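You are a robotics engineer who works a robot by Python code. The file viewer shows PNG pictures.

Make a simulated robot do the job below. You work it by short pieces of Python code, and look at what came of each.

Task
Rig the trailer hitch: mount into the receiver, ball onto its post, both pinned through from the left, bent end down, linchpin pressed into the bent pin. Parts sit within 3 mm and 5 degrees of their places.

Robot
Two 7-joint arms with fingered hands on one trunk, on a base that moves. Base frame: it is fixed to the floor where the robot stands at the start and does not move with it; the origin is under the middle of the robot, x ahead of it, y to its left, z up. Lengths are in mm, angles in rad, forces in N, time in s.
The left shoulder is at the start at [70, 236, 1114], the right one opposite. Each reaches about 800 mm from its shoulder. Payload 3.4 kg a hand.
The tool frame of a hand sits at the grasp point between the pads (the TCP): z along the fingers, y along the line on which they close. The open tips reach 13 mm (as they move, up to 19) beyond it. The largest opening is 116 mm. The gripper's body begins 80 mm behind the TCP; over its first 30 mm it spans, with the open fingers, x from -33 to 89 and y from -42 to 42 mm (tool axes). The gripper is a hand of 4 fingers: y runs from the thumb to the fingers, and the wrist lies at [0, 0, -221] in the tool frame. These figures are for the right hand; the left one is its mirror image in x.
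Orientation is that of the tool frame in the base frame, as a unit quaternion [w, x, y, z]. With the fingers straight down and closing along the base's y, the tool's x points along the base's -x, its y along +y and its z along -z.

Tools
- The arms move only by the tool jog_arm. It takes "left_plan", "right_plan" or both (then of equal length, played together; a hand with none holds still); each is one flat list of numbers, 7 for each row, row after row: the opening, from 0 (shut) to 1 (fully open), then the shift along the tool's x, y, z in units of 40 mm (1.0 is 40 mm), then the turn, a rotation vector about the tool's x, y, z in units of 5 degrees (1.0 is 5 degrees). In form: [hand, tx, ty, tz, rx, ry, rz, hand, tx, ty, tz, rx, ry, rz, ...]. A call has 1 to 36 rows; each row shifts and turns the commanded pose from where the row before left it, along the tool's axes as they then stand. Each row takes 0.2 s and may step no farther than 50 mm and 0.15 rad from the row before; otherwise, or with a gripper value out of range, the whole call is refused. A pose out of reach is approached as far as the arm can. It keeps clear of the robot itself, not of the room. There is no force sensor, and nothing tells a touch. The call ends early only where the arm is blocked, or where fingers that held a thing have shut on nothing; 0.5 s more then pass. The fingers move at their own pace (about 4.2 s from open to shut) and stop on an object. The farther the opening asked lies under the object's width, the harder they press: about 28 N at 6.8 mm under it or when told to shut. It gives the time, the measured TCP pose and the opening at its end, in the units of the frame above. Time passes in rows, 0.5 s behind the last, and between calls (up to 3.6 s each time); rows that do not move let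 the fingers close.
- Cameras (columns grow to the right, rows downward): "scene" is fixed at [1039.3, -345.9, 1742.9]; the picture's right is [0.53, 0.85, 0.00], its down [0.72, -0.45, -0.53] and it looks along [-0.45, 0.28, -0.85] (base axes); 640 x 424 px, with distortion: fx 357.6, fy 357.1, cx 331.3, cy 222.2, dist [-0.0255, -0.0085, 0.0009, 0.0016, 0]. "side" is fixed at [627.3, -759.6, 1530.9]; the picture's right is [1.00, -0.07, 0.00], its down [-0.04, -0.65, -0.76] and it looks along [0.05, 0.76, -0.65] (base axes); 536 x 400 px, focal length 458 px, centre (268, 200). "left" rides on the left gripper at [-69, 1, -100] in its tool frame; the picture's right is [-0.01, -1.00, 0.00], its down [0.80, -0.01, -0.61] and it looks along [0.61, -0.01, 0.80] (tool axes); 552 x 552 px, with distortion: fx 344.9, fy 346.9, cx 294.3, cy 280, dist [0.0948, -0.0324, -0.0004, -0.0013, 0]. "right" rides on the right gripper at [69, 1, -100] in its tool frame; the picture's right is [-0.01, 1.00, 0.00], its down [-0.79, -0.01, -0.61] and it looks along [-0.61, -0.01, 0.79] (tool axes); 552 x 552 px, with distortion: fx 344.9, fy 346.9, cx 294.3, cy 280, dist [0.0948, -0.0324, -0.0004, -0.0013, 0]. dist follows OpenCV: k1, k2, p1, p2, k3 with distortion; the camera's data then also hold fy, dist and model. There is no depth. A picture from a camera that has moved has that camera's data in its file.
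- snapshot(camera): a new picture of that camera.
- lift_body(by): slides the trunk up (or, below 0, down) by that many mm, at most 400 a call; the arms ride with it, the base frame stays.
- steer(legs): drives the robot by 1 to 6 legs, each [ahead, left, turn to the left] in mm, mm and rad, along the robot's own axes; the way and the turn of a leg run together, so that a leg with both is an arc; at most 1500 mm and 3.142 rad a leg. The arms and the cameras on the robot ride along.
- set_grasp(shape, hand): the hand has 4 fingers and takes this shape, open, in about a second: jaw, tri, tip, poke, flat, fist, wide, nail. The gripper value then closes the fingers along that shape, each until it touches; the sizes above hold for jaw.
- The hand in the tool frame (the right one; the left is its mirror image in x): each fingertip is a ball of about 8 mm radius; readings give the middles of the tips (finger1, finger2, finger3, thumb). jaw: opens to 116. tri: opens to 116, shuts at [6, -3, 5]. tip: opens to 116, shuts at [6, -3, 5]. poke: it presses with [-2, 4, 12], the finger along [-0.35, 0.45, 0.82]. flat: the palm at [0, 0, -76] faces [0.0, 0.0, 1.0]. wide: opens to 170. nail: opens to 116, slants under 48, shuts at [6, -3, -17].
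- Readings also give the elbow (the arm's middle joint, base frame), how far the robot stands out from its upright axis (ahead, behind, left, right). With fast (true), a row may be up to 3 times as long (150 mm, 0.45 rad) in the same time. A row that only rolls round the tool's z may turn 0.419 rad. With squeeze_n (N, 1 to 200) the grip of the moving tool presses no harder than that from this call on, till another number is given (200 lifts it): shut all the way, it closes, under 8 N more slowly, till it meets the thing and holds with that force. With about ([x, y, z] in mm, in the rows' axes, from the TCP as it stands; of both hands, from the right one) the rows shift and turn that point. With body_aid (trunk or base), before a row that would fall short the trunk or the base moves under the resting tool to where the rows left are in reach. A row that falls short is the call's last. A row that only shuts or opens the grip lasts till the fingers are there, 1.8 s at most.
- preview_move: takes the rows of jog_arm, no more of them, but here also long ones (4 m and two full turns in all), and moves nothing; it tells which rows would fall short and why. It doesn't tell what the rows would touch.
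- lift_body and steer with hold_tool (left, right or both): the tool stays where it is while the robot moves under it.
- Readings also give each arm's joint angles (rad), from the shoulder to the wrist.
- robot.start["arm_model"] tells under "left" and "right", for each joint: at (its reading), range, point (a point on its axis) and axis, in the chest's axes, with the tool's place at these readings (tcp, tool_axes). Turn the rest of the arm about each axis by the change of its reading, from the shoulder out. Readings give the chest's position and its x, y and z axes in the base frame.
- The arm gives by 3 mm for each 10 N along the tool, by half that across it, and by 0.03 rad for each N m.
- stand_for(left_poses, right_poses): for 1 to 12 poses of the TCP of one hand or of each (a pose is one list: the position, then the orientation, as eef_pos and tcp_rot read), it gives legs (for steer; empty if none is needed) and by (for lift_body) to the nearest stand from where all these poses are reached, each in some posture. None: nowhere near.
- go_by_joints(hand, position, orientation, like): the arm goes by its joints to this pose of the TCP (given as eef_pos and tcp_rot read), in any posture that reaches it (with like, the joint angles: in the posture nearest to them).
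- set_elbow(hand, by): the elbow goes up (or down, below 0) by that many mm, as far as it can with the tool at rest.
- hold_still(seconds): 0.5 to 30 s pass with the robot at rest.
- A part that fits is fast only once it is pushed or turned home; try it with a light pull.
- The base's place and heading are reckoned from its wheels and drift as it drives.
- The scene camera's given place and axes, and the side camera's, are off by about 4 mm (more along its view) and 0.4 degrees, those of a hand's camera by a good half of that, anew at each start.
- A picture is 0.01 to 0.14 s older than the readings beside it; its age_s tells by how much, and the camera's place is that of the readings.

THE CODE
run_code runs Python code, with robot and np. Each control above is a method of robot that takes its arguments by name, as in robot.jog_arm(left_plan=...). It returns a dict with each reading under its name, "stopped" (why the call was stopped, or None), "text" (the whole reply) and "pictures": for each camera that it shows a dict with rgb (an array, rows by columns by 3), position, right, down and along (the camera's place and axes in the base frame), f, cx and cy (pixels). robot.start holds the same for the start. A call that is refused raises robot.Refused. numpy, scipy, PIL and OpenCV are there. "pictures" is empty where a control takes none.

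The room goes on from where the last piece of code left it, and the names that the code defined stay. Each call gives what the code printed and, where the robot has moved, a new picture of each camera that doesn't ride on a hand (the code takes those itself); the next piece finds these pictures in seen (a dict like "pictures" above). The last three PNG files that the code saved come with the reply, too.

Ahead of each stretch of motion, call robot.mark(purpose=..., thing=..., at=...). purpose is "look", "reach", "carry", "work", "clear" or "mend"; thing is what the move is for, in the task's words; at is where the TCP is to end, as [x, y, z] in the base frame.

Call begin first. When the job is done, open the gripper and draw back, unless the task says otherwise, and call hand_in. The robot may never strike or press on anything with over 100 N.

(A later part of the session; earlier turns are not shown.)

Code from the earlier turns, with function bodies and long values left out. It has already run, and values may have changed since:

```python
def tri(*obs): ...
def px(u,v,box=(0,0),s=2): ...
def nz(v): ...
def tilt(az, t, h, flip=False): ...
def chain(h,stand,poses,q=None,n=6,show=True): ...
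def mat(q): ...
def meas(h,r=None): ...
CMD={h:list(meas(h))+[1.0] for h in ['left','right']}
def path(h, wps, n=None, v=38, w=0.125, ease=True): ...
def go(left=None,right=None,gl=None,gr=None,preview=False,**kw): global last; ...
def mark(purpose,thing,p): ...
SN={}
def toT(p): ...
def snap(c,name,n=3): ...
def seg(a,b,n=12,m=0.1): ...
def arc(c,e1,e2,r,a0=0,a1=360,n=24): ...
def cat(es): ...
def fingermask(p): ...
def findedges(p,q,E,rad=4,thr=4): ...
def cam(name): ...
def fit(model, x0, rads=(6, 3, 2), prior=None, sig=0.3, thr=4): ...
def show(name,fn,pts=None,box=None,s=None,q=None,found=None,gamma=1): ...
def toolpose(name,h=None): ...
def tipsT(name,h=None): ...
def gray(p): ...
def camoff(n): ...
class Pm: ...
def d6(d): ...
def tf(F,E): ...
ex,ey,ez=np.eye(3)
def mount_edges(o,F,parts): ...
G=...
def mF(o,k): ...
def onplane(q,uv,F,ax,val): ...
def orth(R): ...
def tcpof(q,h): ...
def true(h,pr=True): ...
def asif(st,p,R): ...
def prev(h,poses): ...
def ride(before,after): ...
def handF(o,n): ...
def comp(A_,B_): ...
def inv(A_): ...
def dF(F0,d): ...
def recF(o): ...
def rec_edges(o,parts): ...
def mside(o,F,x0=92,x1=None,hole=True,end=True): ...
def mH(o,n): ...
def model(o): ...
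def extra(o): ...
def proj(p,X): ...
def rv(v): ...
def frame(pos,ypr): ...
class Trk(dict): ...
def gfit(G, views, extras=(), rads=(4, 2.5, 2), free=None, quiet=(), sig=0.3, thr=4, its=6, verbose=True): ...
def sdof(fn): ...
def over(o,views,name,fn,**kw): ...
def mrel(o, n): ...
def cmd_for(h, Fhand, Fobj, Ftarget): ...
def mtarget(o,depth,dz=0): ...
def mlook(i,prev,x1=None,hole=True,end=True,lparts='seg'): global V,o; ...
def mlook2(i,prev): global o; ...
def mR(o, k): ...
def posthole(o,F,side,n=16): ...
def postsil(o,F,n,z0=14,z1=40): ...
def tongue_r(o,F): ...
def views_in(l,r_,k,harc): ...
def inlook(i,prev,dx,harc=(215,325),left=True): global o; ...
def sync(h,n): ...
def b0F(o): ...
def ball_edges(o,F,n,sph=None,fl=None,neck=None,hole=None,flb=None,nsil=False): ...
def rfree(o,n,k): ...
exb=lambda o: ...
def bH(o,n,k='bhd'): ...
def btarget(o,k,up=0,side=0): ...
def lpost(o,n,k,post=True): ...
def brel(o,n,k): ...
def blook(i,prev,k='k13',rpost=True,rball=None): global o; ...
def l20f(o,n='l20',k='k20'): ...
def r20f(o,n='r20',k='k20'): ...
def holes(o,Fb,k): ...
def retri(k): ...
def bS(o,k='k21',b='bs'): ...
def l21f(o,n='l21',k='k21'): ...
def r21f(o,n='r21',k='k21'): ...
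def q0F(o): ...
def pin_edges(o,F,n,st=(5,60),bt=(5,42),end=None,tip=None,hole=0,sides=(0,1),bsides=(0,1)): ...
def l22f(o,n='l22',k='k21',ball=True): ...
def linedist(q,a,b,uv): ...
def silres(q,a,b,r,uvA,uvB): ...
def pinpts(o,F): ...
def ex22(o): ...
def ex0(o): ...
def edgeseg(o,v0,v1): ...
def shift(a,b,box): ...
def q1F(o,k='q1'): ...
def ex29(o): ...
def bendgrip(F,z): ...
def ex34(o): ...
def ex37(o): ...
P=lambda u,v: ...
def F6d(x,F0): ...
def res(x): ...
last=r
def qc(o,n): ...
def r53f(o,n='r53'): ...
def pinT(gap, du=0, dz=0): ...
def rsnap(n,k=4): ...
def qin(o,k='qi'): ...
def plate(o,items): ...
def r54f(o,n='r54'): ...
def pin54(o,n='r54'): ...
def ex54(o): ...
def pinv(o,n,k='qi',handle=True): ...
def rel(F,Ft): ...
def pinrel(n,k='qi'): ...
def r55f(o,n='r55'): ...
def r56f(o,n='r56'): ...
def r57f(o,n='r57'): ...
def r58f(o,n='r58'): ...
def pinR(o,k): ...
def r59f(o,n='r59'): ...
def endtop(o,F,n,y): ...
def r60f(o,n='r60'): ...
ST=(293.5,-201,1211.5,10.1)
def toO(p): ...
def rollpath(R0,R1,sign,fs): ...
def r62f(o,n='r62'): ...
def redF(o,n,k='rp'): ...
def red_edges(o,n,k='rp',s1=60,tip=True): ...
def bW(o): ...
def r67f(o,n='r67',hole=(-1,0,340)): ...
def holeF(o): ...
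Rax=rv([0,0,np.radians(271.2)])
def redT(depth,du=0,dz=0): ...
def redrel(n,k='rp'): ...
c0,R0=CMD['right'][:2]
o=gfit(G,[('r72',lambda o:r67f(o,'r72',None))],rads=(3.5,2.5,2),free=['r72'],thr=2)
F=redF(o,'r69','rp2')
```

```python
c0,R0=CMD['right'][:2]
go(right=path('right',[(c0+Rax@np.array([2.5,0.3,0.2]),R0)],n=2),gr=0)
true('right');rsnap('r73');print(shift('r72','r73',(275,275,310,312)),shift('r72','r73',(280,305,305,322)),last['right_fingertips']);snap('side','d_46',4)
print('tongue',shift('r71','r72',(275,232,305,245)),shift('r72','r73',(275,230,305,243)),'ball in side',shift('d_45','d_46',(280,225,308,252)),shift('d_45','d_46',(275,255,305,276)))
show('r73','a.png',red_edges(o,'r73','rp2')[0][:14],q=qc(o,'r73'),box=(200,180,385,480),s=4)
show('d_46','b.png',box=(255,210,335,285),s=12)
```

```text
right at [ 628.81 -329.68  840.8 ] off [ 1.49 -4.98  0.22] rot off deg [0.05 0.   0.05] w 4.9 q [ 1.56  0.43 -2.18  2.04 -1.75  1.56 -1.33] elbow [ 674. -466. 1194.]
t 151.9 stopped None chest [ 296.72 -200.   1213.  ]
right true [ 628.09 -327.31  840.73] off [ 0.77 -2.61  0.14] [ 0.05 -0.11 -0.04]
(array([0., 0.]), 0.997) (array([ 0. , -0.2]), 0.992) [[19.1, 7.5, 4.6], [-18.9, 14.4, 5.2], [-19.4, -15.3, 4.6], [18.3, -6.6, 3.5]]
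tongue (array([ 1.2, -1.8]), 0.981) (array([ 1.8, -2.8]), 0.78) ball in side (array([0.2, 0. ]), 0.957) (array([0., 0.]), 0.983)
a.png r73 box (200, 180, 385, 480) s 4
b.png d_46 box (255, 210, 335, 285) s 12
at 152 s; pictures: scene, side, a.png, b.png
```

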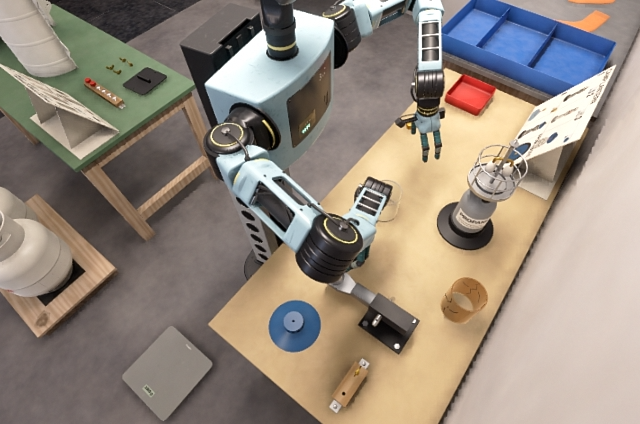

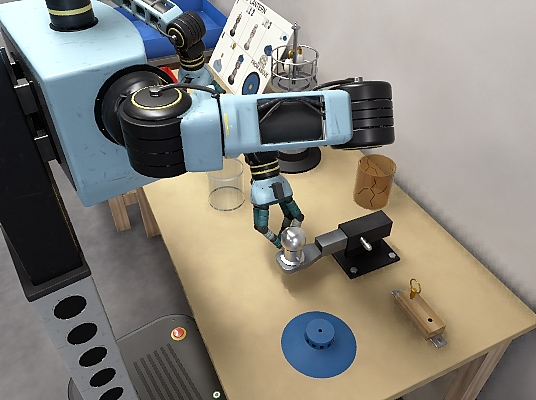

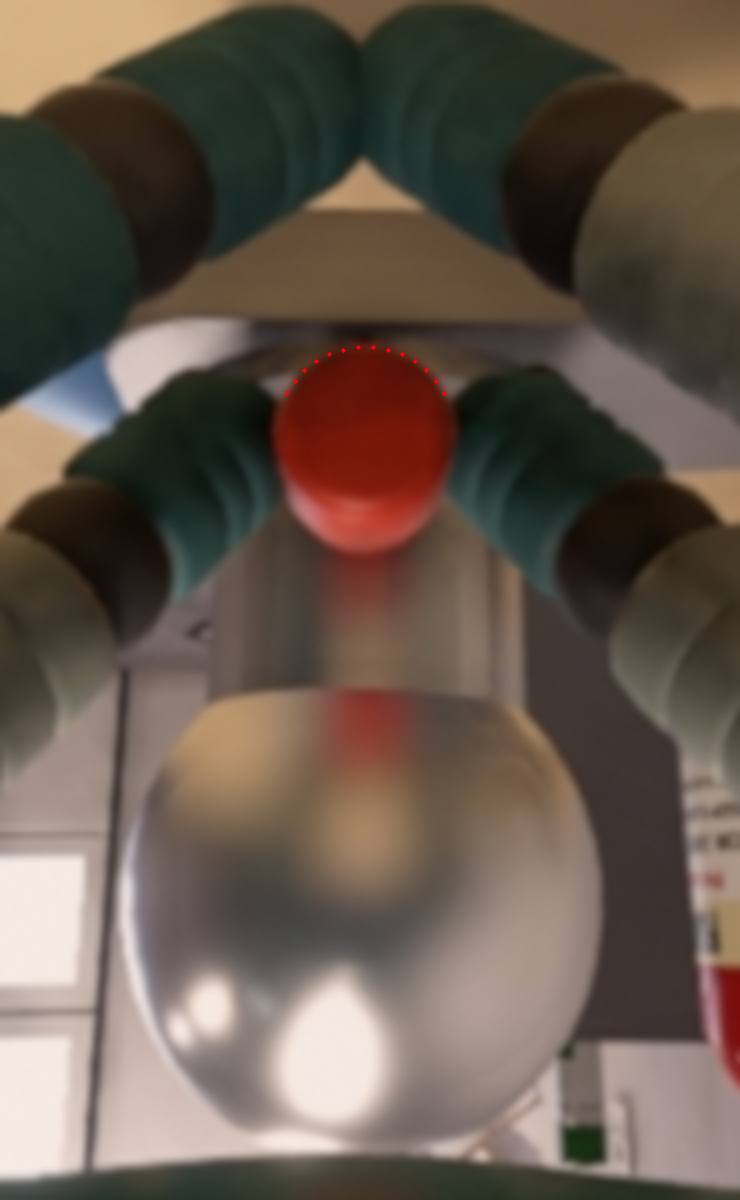

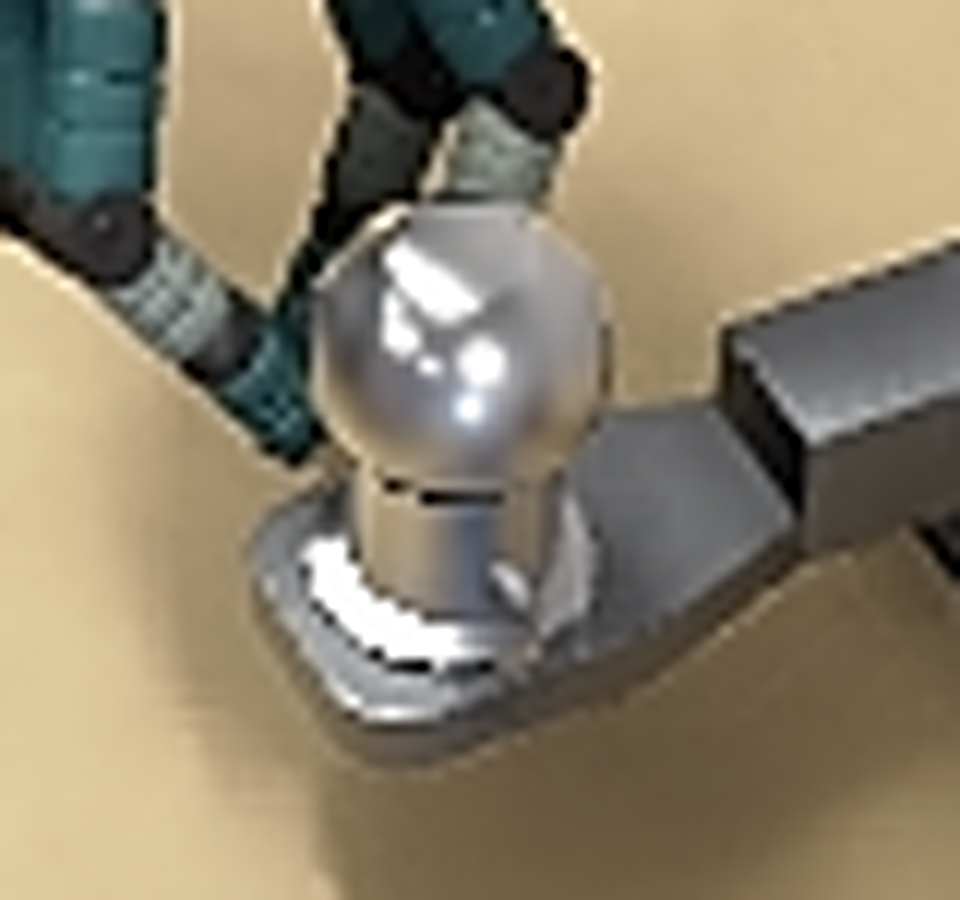

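```python
t0=np.array([812.92,-593.81,830.6]);d0=nz(np.array([812.73,-593.03,785.05])-t0)
show('r63','a.png',np.vstack([arc(t0+d0*s_,ex,ey,r_,0,180,14)[0] for s_,r_ in [(0.5,8),(16,8),(22,6.5)]]),q=qc(o,'r63'),box=(265,178,325,250),s=14)
F=redF(o,'r67','rp2');show('d_43','b.png',np.vstack([tf(F,arc(ex*s_,ey,ez,r_,0,360,18))[0] for s_,r_ in [(0.5,8),(22,6.5)]]),q=qc(o,'d_43'),box=(262,205,297,237),s=28)
def tong(o,n):
    F=mR(o,'k21');return F
print(mR(o,'k21'),bW(o)[0])
for n in ['r69','r70','r71','r72','r73']:
    q=qc(o,n);im=SN[n]['rgb'].mean(2)
    col=im[:,262:275].mean(1) if n in('r69',) else im[:,284:298].mean(1)
    col2=im[:,305:315].mean(1);g=np.abs(np.gradient(col2));i=345+np.argmax(g[345:375]);y=i+0.5*(g[i-1]-g[i+1])/(g[i-1]-2*g[i]+g[i+1])
    Fb=bW(o);pj=Fb[0]+Fb[1]@[-16,8,36.1]
    print(n,'neck/sphere joint row',round(y,2),'pred',proj(q,pj[None])[0].round(1),'hand',handF(o,n)[0],'raw',meas('right',SN[n]['read'])[0],SN[n]['cmd']['right'][0])
```

```text
a.png r63 box (265, 178, 325, 250) s 14
b.png d_43 box (262, 205, 297, 237) s 28
(array([ 686.76, -375.91,  816.48]), array([[ 1.  , -0.02, -0.01],
       [ 0.02,  1.  ,  0.  ],
       [ 0.01, -0.  ,  1.  ]])) [ 626.84 -376.78  829.55]
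r69 neck/sphere joint row 367.95 pred [305.6 367.8] hand [ 624.21 -277.07  840.43] raw [ 628.04 -280.18  840.4 ] [ 625.47 -274.73  840.78]
r70 neck/sphere joint row 365.17 pred [307.3 364.6] hand [ 624.02 -288.12  840.45] raw [ 626.73 -293.48  841.  ] [ 625.95 -288.22  840.58]
r71 neck/sphere joint row 355.24 pred [310.  355.5] hand [ 624.85 -321.56  839.64] raw [ 627.78 -323.94  840.5 ] [ 626.9  -319.2   840.28]
r72 neck/sphere joint row 355.47 pred [311.7 355.7] hand [ 624.15 -322.37  839.44] raw [ 627.38 -327.53  840.7 ] [ 626.97 -322.2   840.38]
r73 neck/sphere joint row 353.05 pred [309.5 351.3] hand [ 625.27 -325.28  840.73] raw [ 628.81 -329.68  840.8 ] [ 627.32 -324.7   840.58]
at 152 s; pictures: a.png, b.png
```

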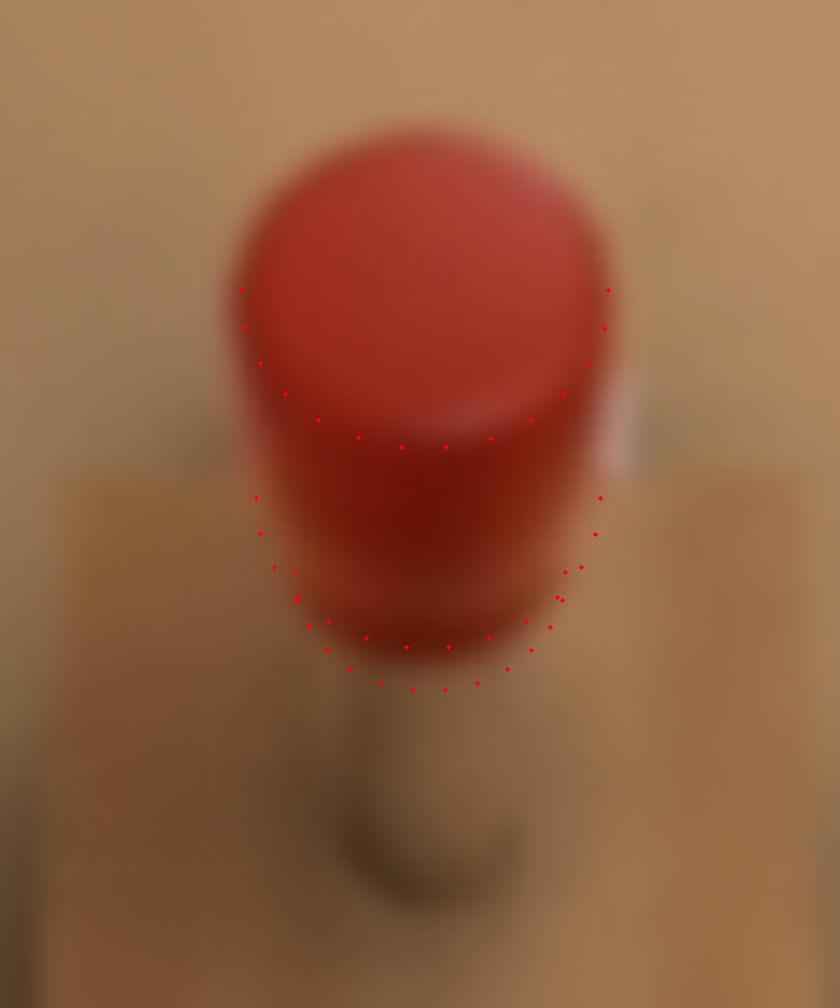

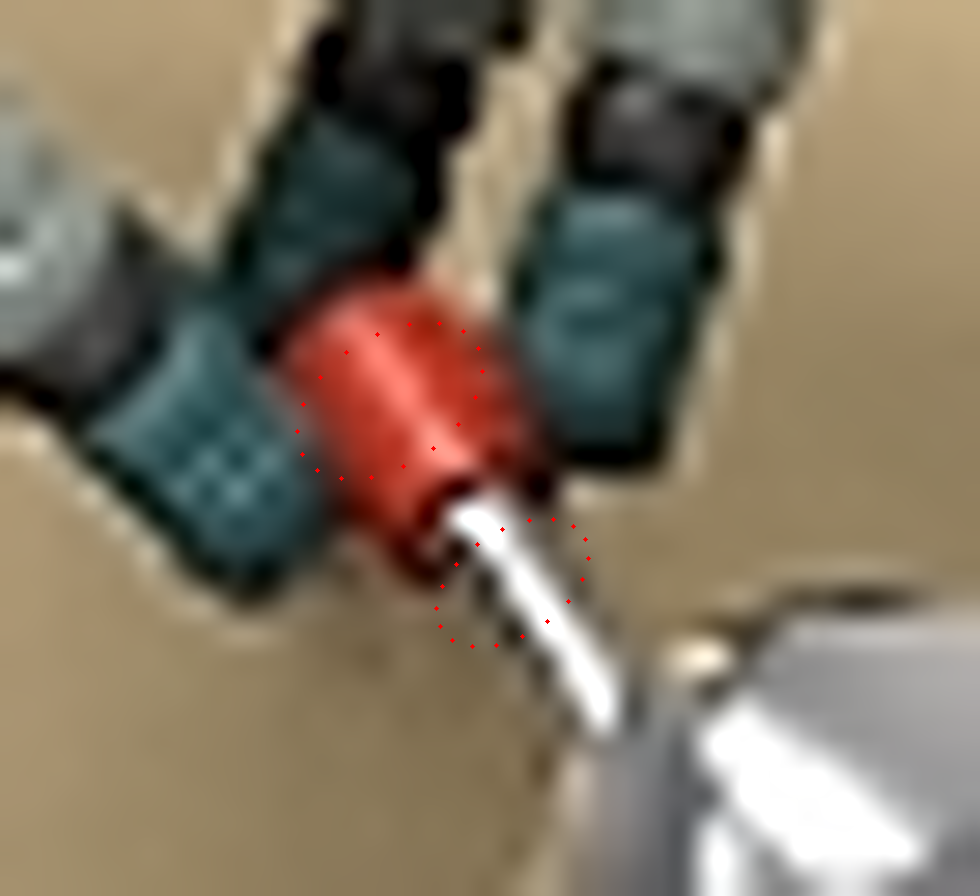

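```python
c0,R0=CMD['right'][:2]
go(right=path('right',[(c0+Rax@np.array([3,0,-0.2]),R0)],n=2),gr=0)
true('right');rsnap('r74');print(shift('r73','r74',(275,275,310,312)),shift('r73','r74',(280,305,305,322)),last['right_fingertips']);snap('side','d_47',4)
print('ball in side',shift('d_46','d_47',(280,225,308,252)),shift('d_46','d_47',(275,255,293,276)))
show('r74','a.png',red_edges(o,'r74','rp2')[0][:14],q=qc(o,'r74'),box=(200,180,385,480),s=4)
show('d_47','b.png',box=(255,210,335,285),s=12)
```

```text
right at [ 628.93 -332.19  841.4 ] off [ 1.55 -4.49  1.02] rot off deg [0.05 0.   0.05] w 4.9 q [ 1.56  0.44 -2.19  2.05 -1.75  1.56 -1.33] elbow [ 677. -471. 1193.]
t 152.6 stopped None chest [ 296.72 -200.   1213.  ]
right true [ 627.98 -330.74  840.22] off [ 0.6  -3.04 -0.16] [ 0.1  -0.12 -0.03]
(array([-0.2, -0.2]), 0.998) (array([0., 0.]), 0.995) [[19.1, 7.5, 4.6], [-18.9, 14.4, 5.2], [-19.4, -15.3, 4.6], [18.3, -6.6, 3.5]]
ball in side (array([0.2, 0. ]), 0.957) (array([0., 0.]), 0.997)
a.png r74 box (200, 180, 385, 480) s 4
b.png d_47 box (255, 210, 335, 285) s 12
at 153 s; pictures: scene, side, a.png, b.png
```

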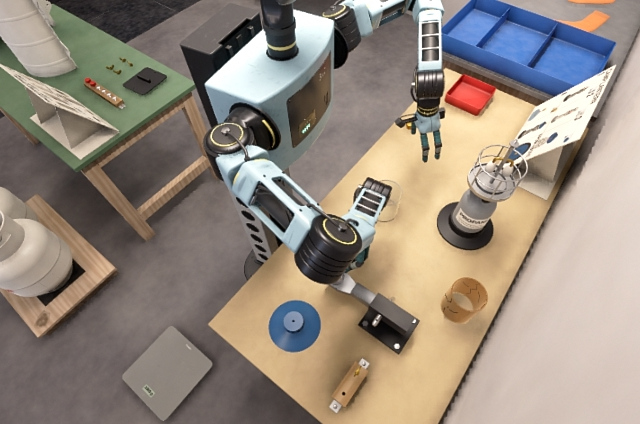

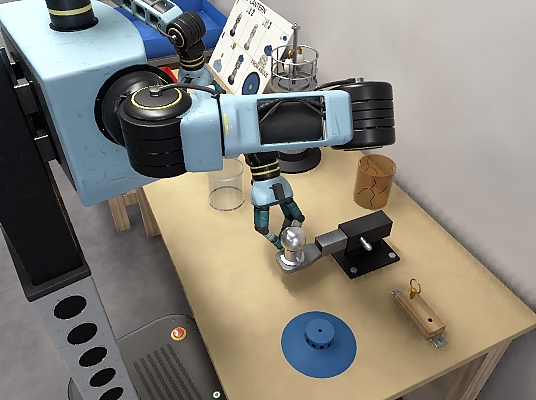

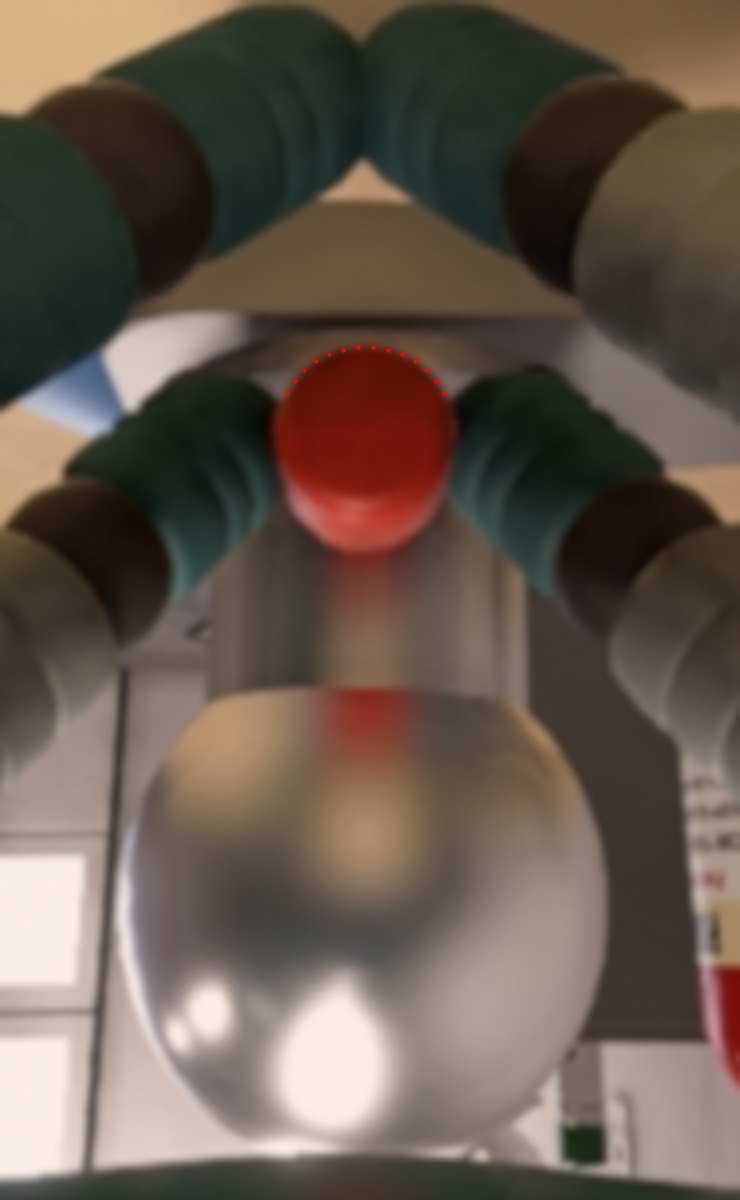

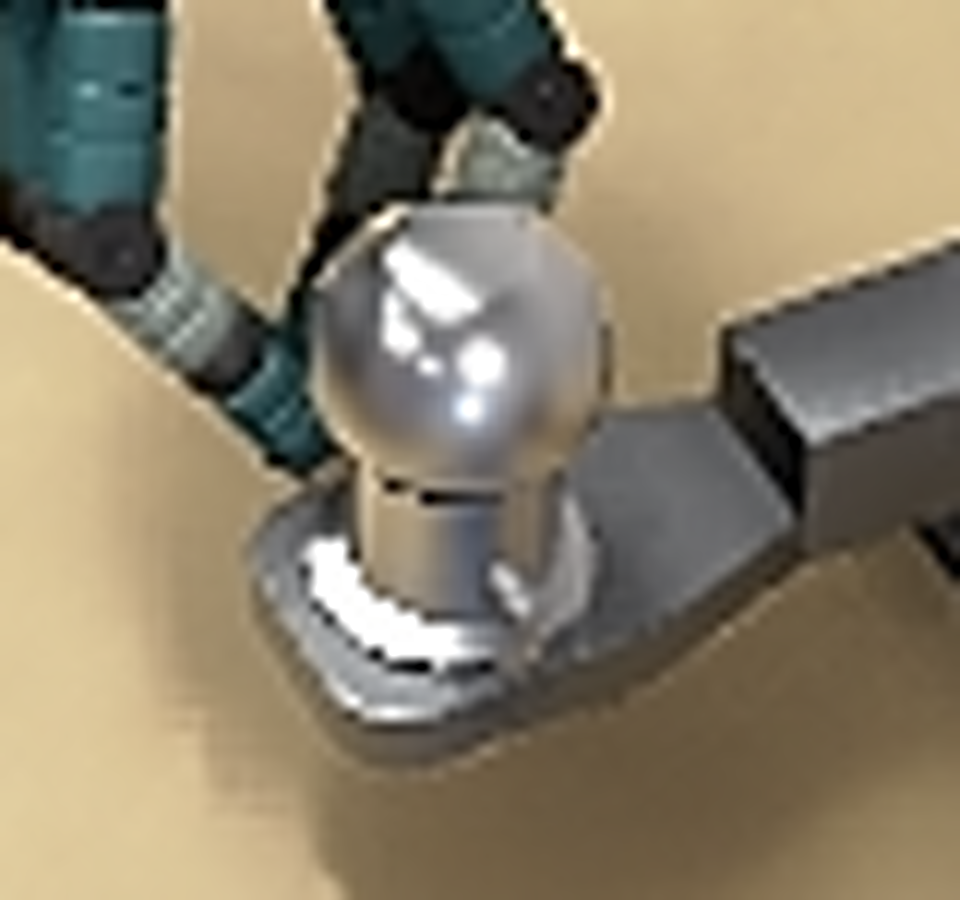

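```python
c0,R0=CMD['right'][:2]
go(right=path('right',[(c0+Rax@np.array([3,0,0.0]),R0)],n=2),gr=0)
true('right');rsnap('r75');print(shift('r74','r75',(275,275,310,312)),shift('r74','r75',(280,305,305,322)),last['right_fingertips']);snap('side','d_48',4)
print('ball in side',shift('d_47','d_48',(284,232,305,252)),shift('d_47','d_48',(275,255,293,276)))
show('r75','a.png',red_edges(o,'r75','rp2')[0][:14],q=qc(o,'r75'),box=(200,180,385,480),s=4)
show('d_48','b.png',box=(255,210,335,285),s=12)
```

```text
right at [ 627.64 -334.16  840.4 ] off [ 0.2  -3.46  0.02] rot off deg [-0.1   0.03  0.04] w 4.9 q [ 1.57  0.45 -2.19  2.05 -1.75  1.56 -1.33] elbow [ 671. -475. 1196.]
t 153.3 stopped None chest [ 296.46 -199.26 1213.  ]
right true [ 629.53 -332.06  839.42] off [ 2.08 -1.37 -0.96] [-0.   -0.07 -0.01]
(array([-0.4, -0.4]), 0.997) (array([-0.2, -0.4]), 0.997) [[19.1, 7.5, 4.6], [-18.9, 14.4, 5.2], [-19.4, -15.3, 4.6], [18.3, -6.6, 3.5]]
ball in side (array([0.2, 0.4]), 0.931) (array([0. , 0.2]), 0.889)
a.png r75 box (200, 180, 385, 480) s 4
b.png d_48 box (255, 210, 335, 285) s 12
at 153 s; pictures: scene, side, a.png, b.png
```

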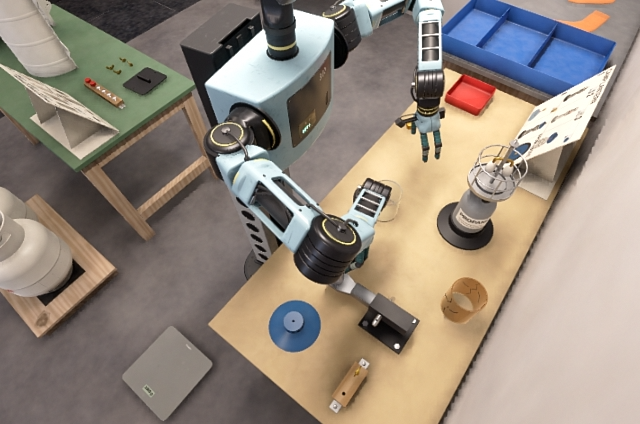

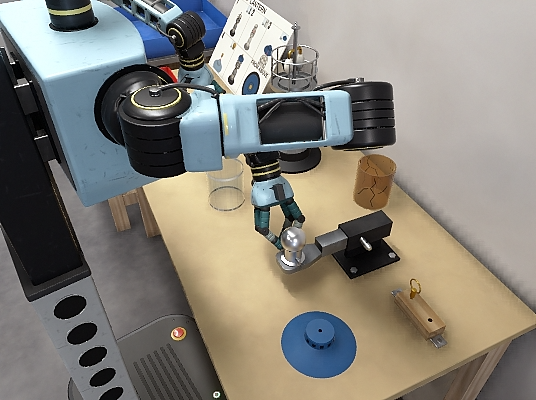

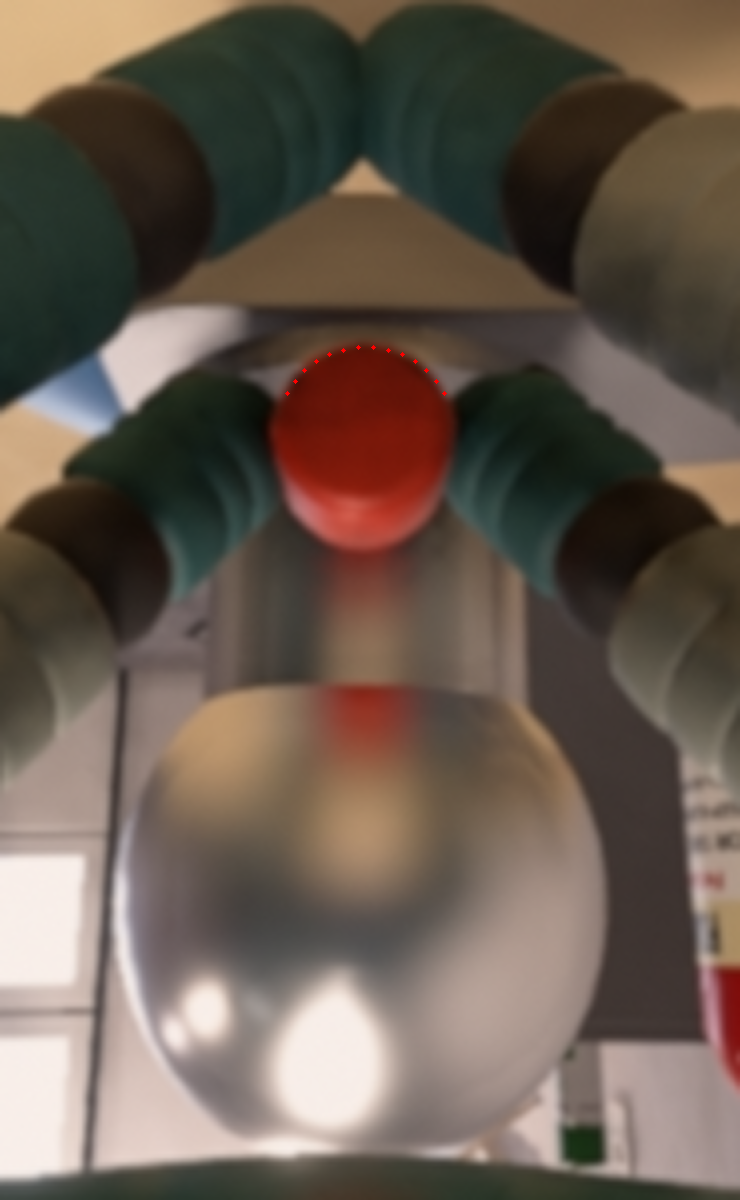

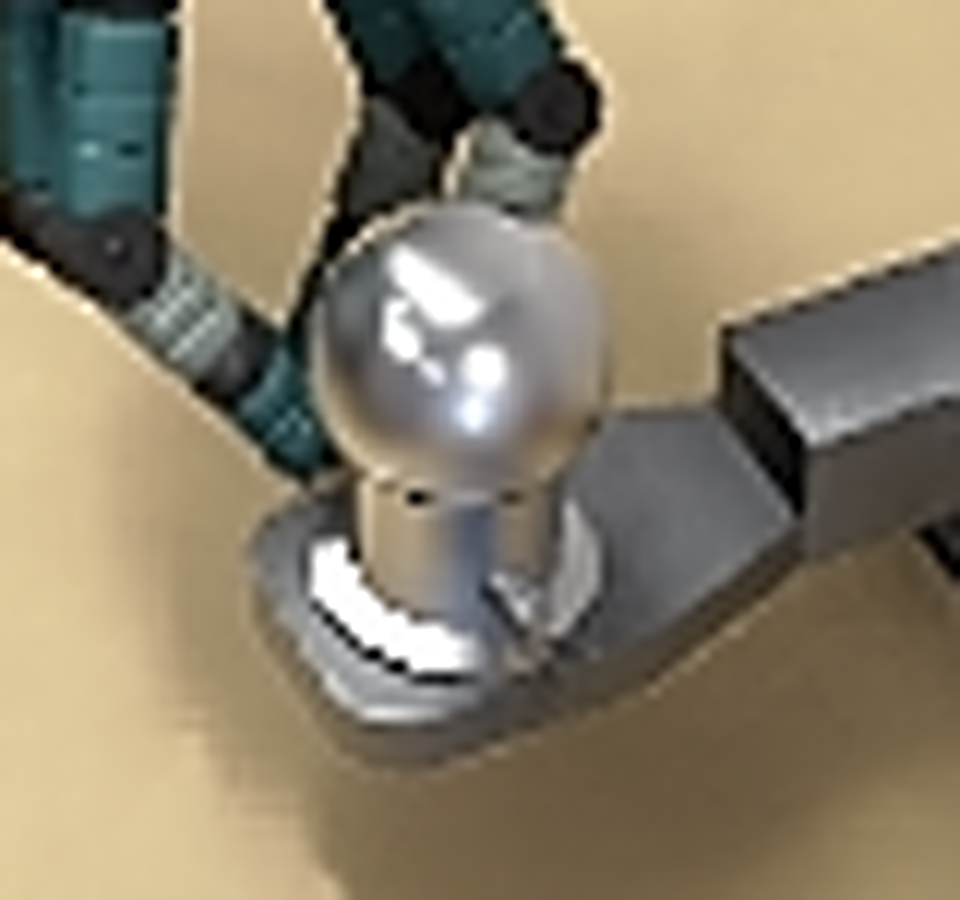

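```python
sync('right','r75');c0,R0=CMD['right'][:2]
ps=[(c0+[0,0.8,0],R0)]*2+path('right',[(c0+[0,20,22],R0),([641,-310,912],tilt(271,28,'right')),([668,-342,945],tilt(271,25,'right'))],n=7)
r=go(right=ps,gr=0.24,preview=True)
if 'every row' in r['text']:
    ps[0]=(c0,R0)
    mark('clear','ball pin',ps[-1][0]);go(right=ps,gr=0.24)
    true('right');rsnap('r76');snap('side','d_49',4);snap('scene','s_49',4)
    show('r76','a.png',s=2);show('d_49','b.png',box=(255,210,335,285),s=12)
    Fh=holeF(o);show('r76','c.png',np.vstack([tf((Fh[0],Rax),arc(-ex*s_,ey,ez,r_,0,180,10))[0] for s_,r_ in [(19.5,8.3),(0,6.5)]]+[ball_edges(o,bW(o),'r76',flb=(-80,80),sph=(0,360))[0]]),q=qc(o,'r76'))
```

```text
9 rows: every row is in reach
right fingertips at the last pose, as now bent (base frame): [[750.0, -69.0, 934.0], [769.0, -99.0, 949.0], [743.0, -110.0, 949.0], [737.0, -76.0, 935.0]]
right at [ 671.04 -346.36  945.6 ] off [ 3.04 -4.36  0.6 ] rot off deg [0.07 0.21 0.29] w 28.3 q [ 1.8   0.72 -2.03  2.18 -1.59  1.66 -1.55] elbow [ 649. -540. 1252.]
t 156.4 stopped None chest [ 296.68 -200.09 1213.  ]
right true [ 670.98 -344.06  944.28] off [ 2.98 -2.06 -0.72] [0.11 0.1  0.25]
a.png r76 box (0, 0, 552, 552) s 2
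b.png d_49 box (255, 210, 335, 285) s 12
c.png r76 box (131, 45, 280, 260) s 5
at 156 s; pictures: scene, side, a.png, b.png, c.png
```

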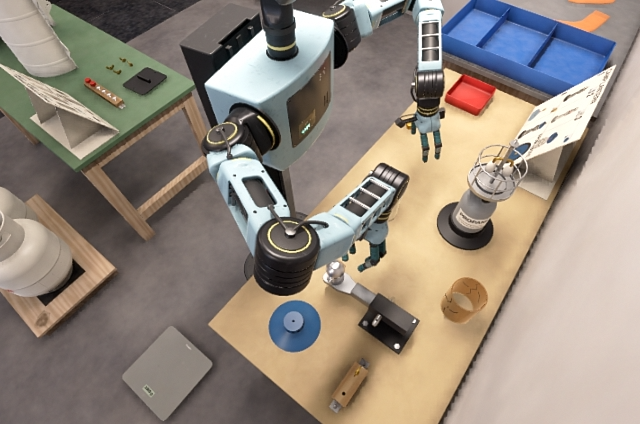

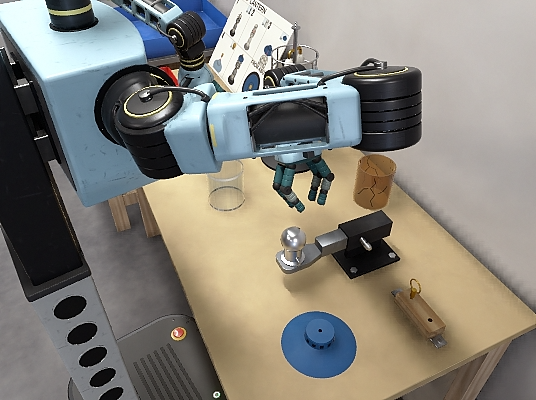

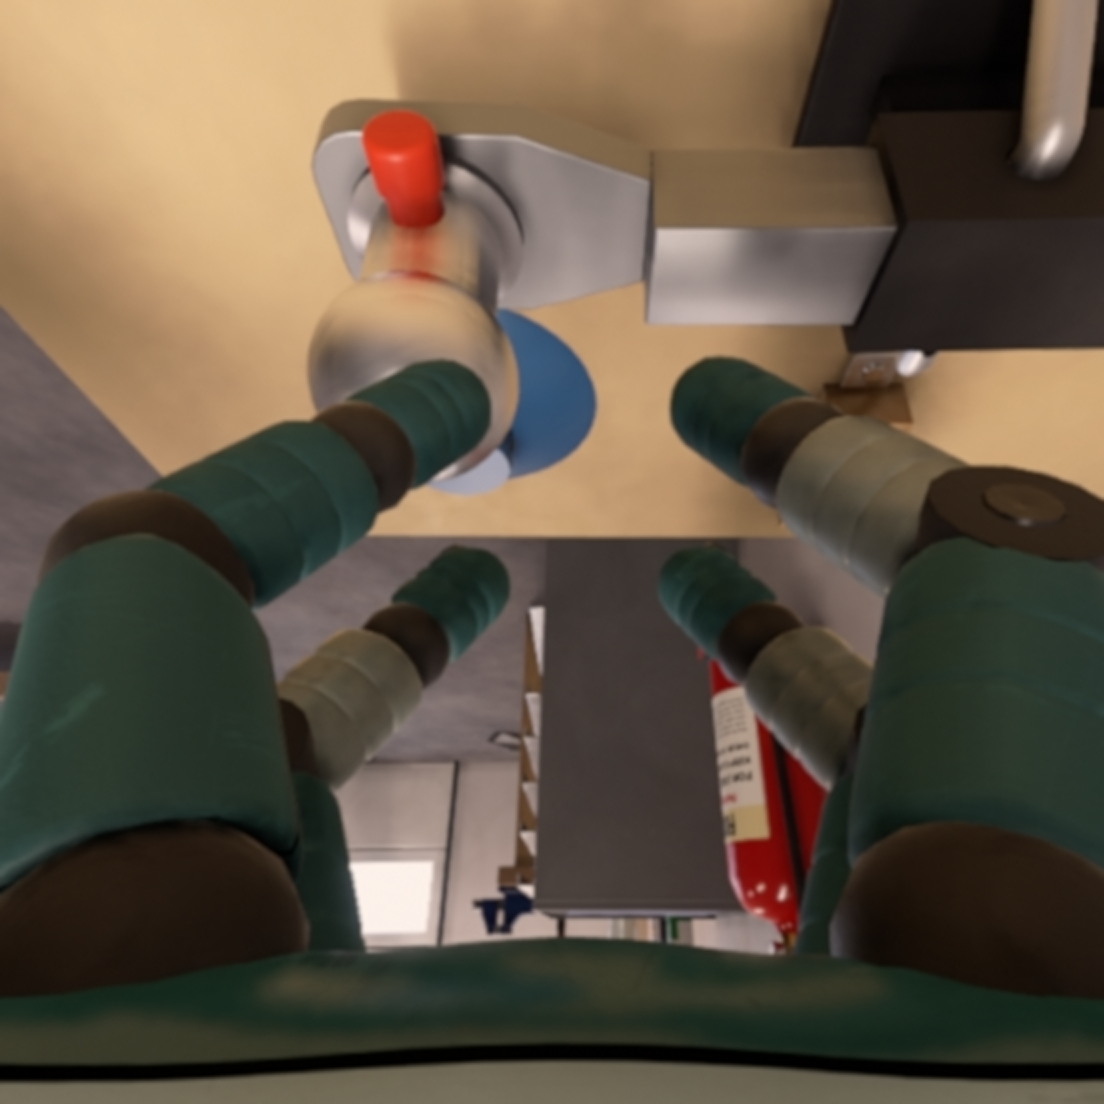

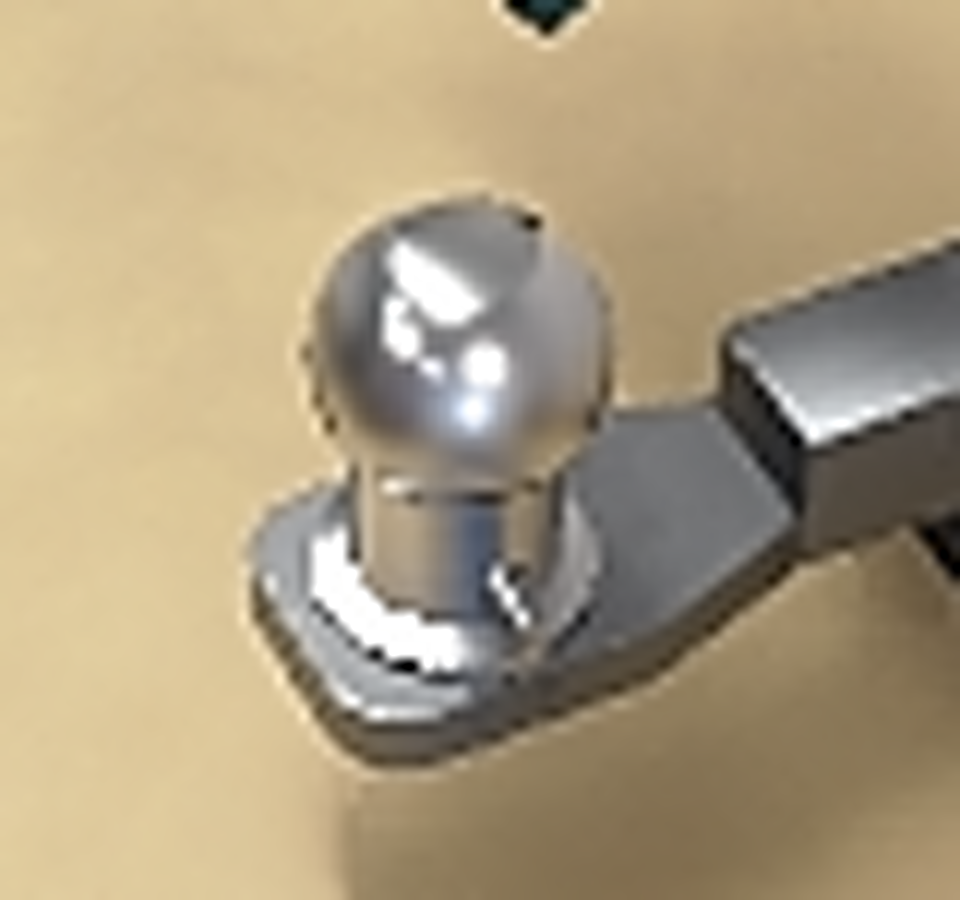

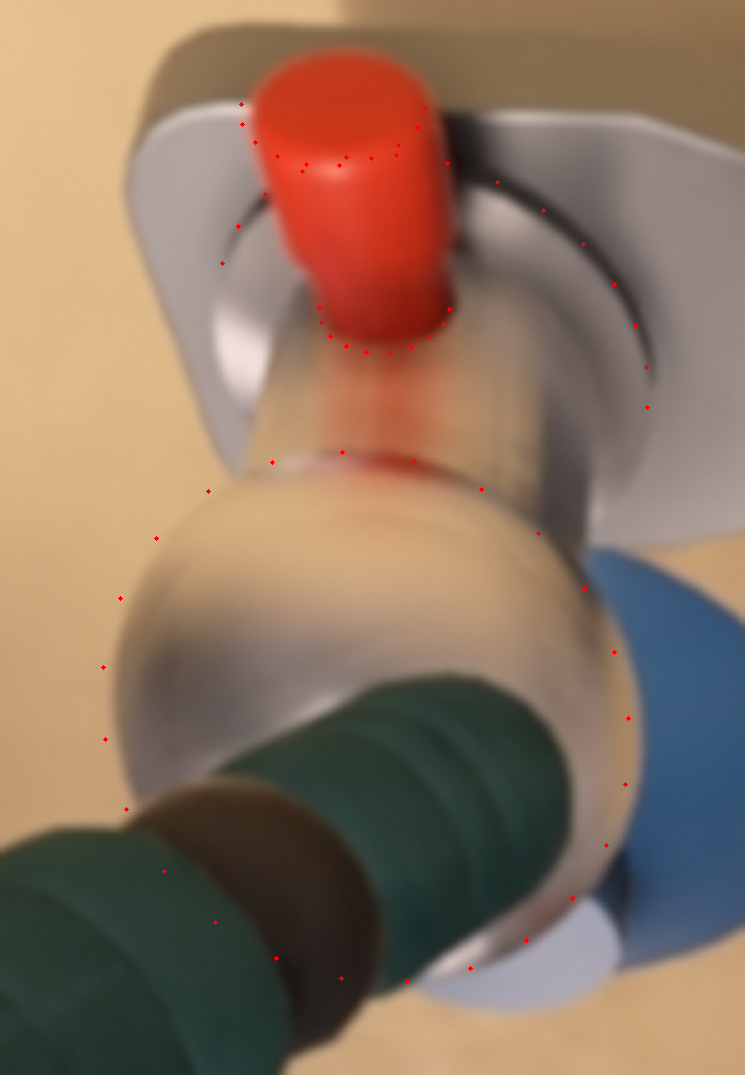

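```python
sync('right','r76');Rl=tilt(270.5,12,'right')
ps=path('right',[([765,-530,925],Rl)],n=8)
chain('right',ST,[('a',toO([765,-530,925]),Rl),('b',toO([812,-554,812]),Rl),('c',toO([812,-554,890]),Rl),('d',toO([782,-430,890]),Rl),('e',toO([782,-430,858]),Rl)],q=np.array(last['right_joint angles']))
r=go(right=ps,gr=0.24,preview=True)
if 'every row' in r['text']:
    mark('reach','linchpin',[812,-554,813]);go(right=ps,gr=0.24)
    true('right');rsnap('r77')
    show('r77','a.png',s=2);show('r77','b.png',box=(320,50,430,180),s=9)
```

```text
right a          err 0.0 (way 0.0) margin 0.46 j3 [ 1.86  1.35 -2.11  1.94 -1.76  1.45 -2.37] elbow [ 534. -664. 1222.] wrist [ 768. -486. 1142.]
right b          err 0.0 (way 0.0) margin 0.46 j3 [ 1.53  1.11 -2.11  1.52 -1.75  1.12 -2.47] elbow [ 586. -628. 1192.] wrist [ 815. -510. 1029.]
right c          err 0.0 (way 0.0) margin 0.50 j7 [ 1.7   1.22 -2.05  1.66 -1.74  1.33 -2.5 ] elbow [ 564. -646. 1214.] wrist [ 815. -510. 1107.]
right d          err 0.0 (way 0.0) margin 0.54 j3 [ 1.68  1.01 -2.03  1.84 -1.73  1.38 -2.12] elbow [ 607. -608. 1217.] wrist [ 784. -386. 1107.]
right e          err 0.0 (way 0.0) margin 0.51 j3 [ 1.61  0.98 -2.05  1.79 -1.77  1.31 -2.11] elbow [ 613. -601. 1206.] wrist [ 784. -386. 1075.]
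8 rows: every row is in reach
right fingertips at the last pose, as now bent (base frame): [[920.0, -204.0, 918.0], [934.0, -238.0, 926.0], [893.0, -254.0, 926.0], [879.0, -219.0, 918.0]]
right at [ 765.79 -536.5   927.  ] off [ 0.79 -6.5   2.  ] rot off deg [-0.3   0.06 -0.16] w 28.3 q [ 1.86  1.38 -2.11  1.95 -1.77  1.46 -2.38] elbow [ 528. -671. 1222.]
t 159.2 stopped None chest [ 296.86 -201.87 1215.4 ]
right true [ 765.98 -534.38  926.43] off [ 0.98 -4.38  1.43] [-0.17 -0.04 -0.09]
a.png r77 box (0, 0, 552, 552) s 2
b.png r77 box (320, 50, 430, 180) s 9
at 159 s; pictures: scene, side, a.png, b.png
```

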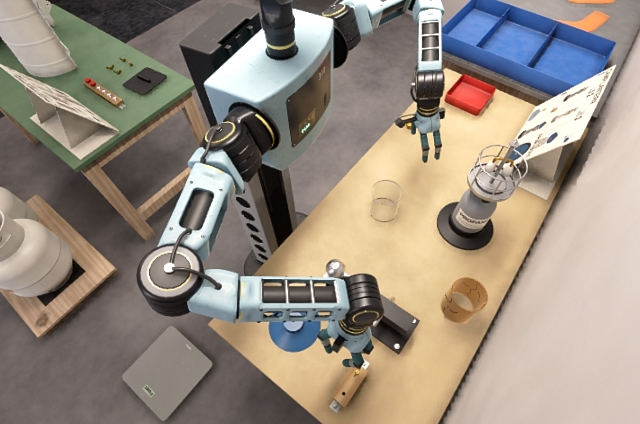

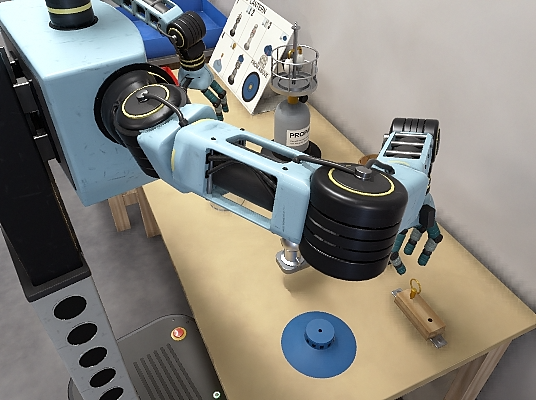

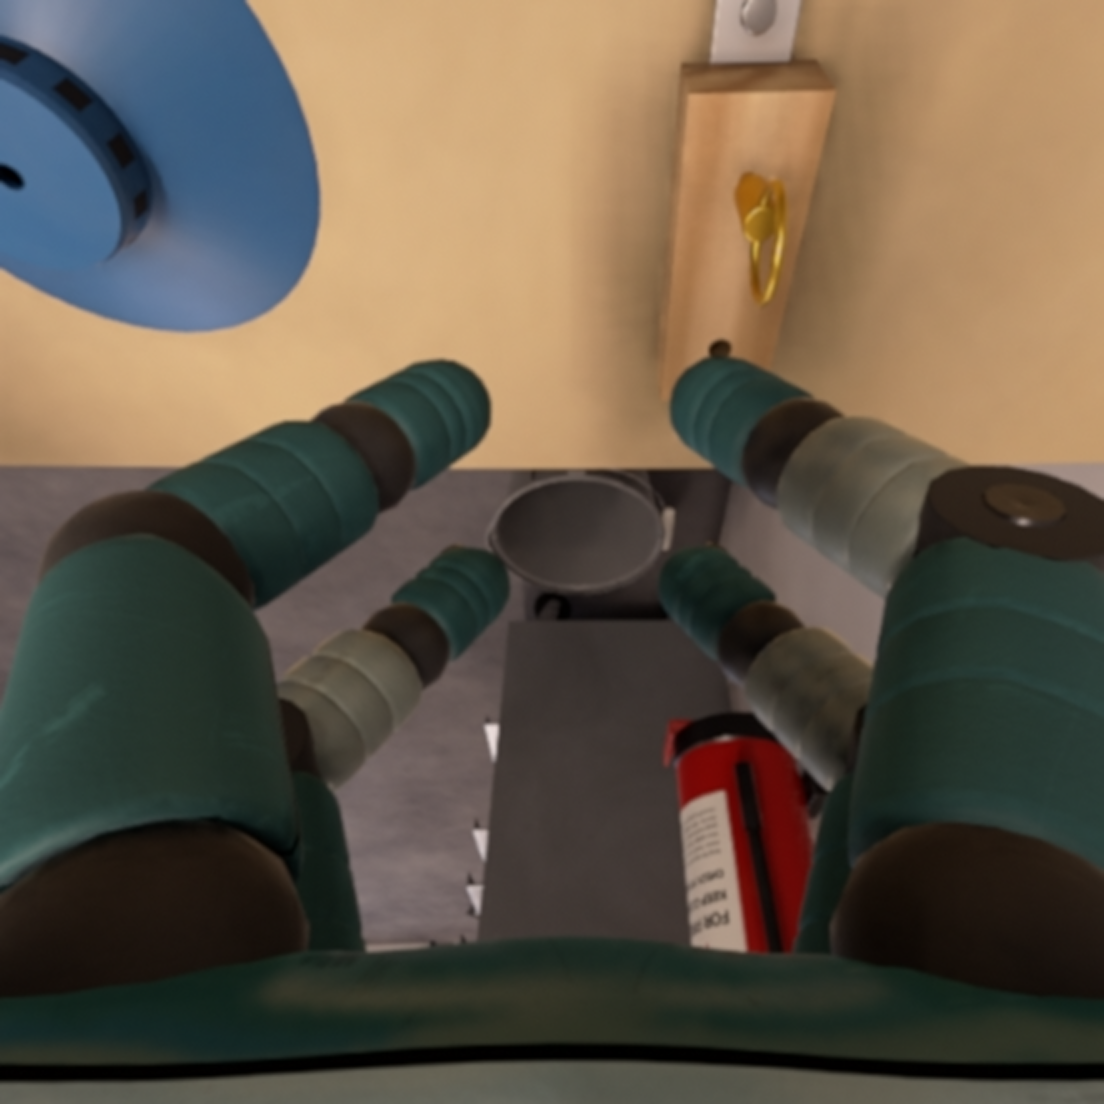

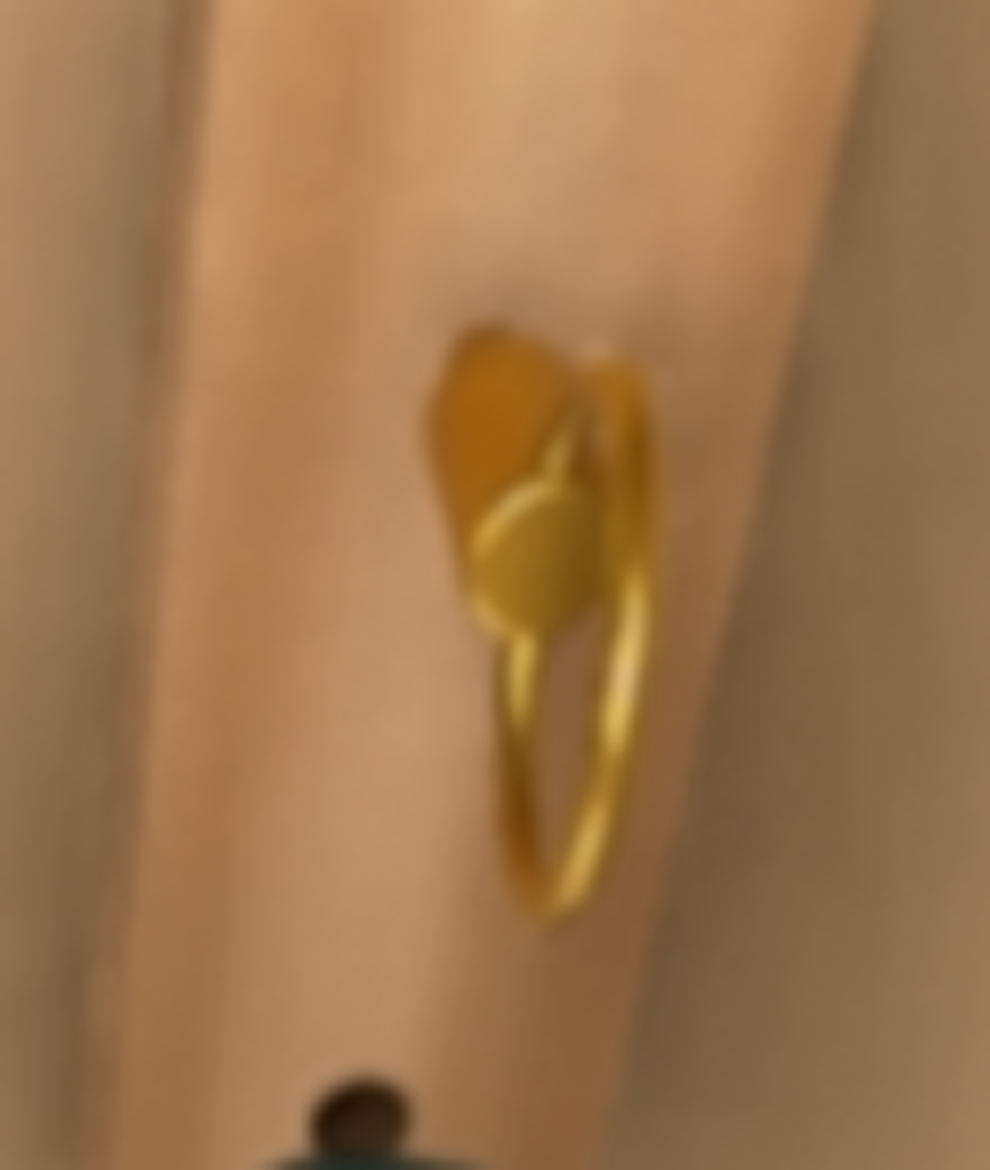

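```python
P77=lambda u,v:px(u,v,(320,50),9)
ob=[(qc(o,'r77'),P77(545,560)),(qc(o,'r63'),px(324,318,(255,258),8)),(qc(o,'d_39'),px(349,234,(385,270),12))]
print(tri(*ob),tri(*ob[:2]),tri(ob[0],ob[2]))
print('hole',tri((qc(o,'r77'),P77(361,1121)),(qc(o,'r66'),px(467,903,(245,250),10))),tri((qc(o,'r77'),P77(361,1121)),(qc(o,'d_42'),px(452,601,(385,260),10))))
G.add('blk',[812.7,-564.8,785,0.2],[3,3,3,1]);G.add('bdim',[20,50.2],[2,2]);o['blk']=G.v['blk'];o['bdim']=G.v['bdim']
def blk(o,items):
    a,b=o['bdim'];F=frame(o['blk'][:3],[o['blk'][3],0,0]);z0=o['zt']-o['blk'][2];E=[]
    for k,s0,s1 in items:
        if k=='n': E.append(seg([-a,s0,0],[-a,s1,0],10))
        if k=='f': E.append(seg([a,s0,0],[a,s1,0],10))
        if k=='l': E.append(seg([s0,b,0],[s1,b,0],8))
        if k=='r': E.append(seg([s0,-b,0],[s1,-b,0],6))
    return tf(F,cat(E))
allb=[('n',-50,50),('f',-50,50),('l',-20,20),('r',-20,20)]
show('r77','a.png',blk(o,allb)[0],q=qc(o,'r77'));show('r66','b.png',blk(o,allb)[0],q=qc(o,'r66'));show('r63','c.png',blk(o,allb)[0],q=qc(o,'r63'))
```

```text
(array([ 812.57, -535.72,  811.09]), array([0.96, 1.16, 0.27])) (array([ 813.03, -537.04,  808.08]), array([0.99, 0.99])) (array([ 812.82, -535.08,  810.31]), array([0.1, 0.1]))
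hole (array([ 813.31, -592.47,  780.89]), array([0.57, 0.57])) (array([ 813.75, -591.57,  782.05]), array([0.23, 0.23]))
a.png r77 box (310, 30, 431, 223) s 5
b.png r66 box (231, 282, 350, 516) s 4
c.png r63 box (244, 190, 345, 364) s 6
at 159 s; pictures: a.png, b.png, c.png
```

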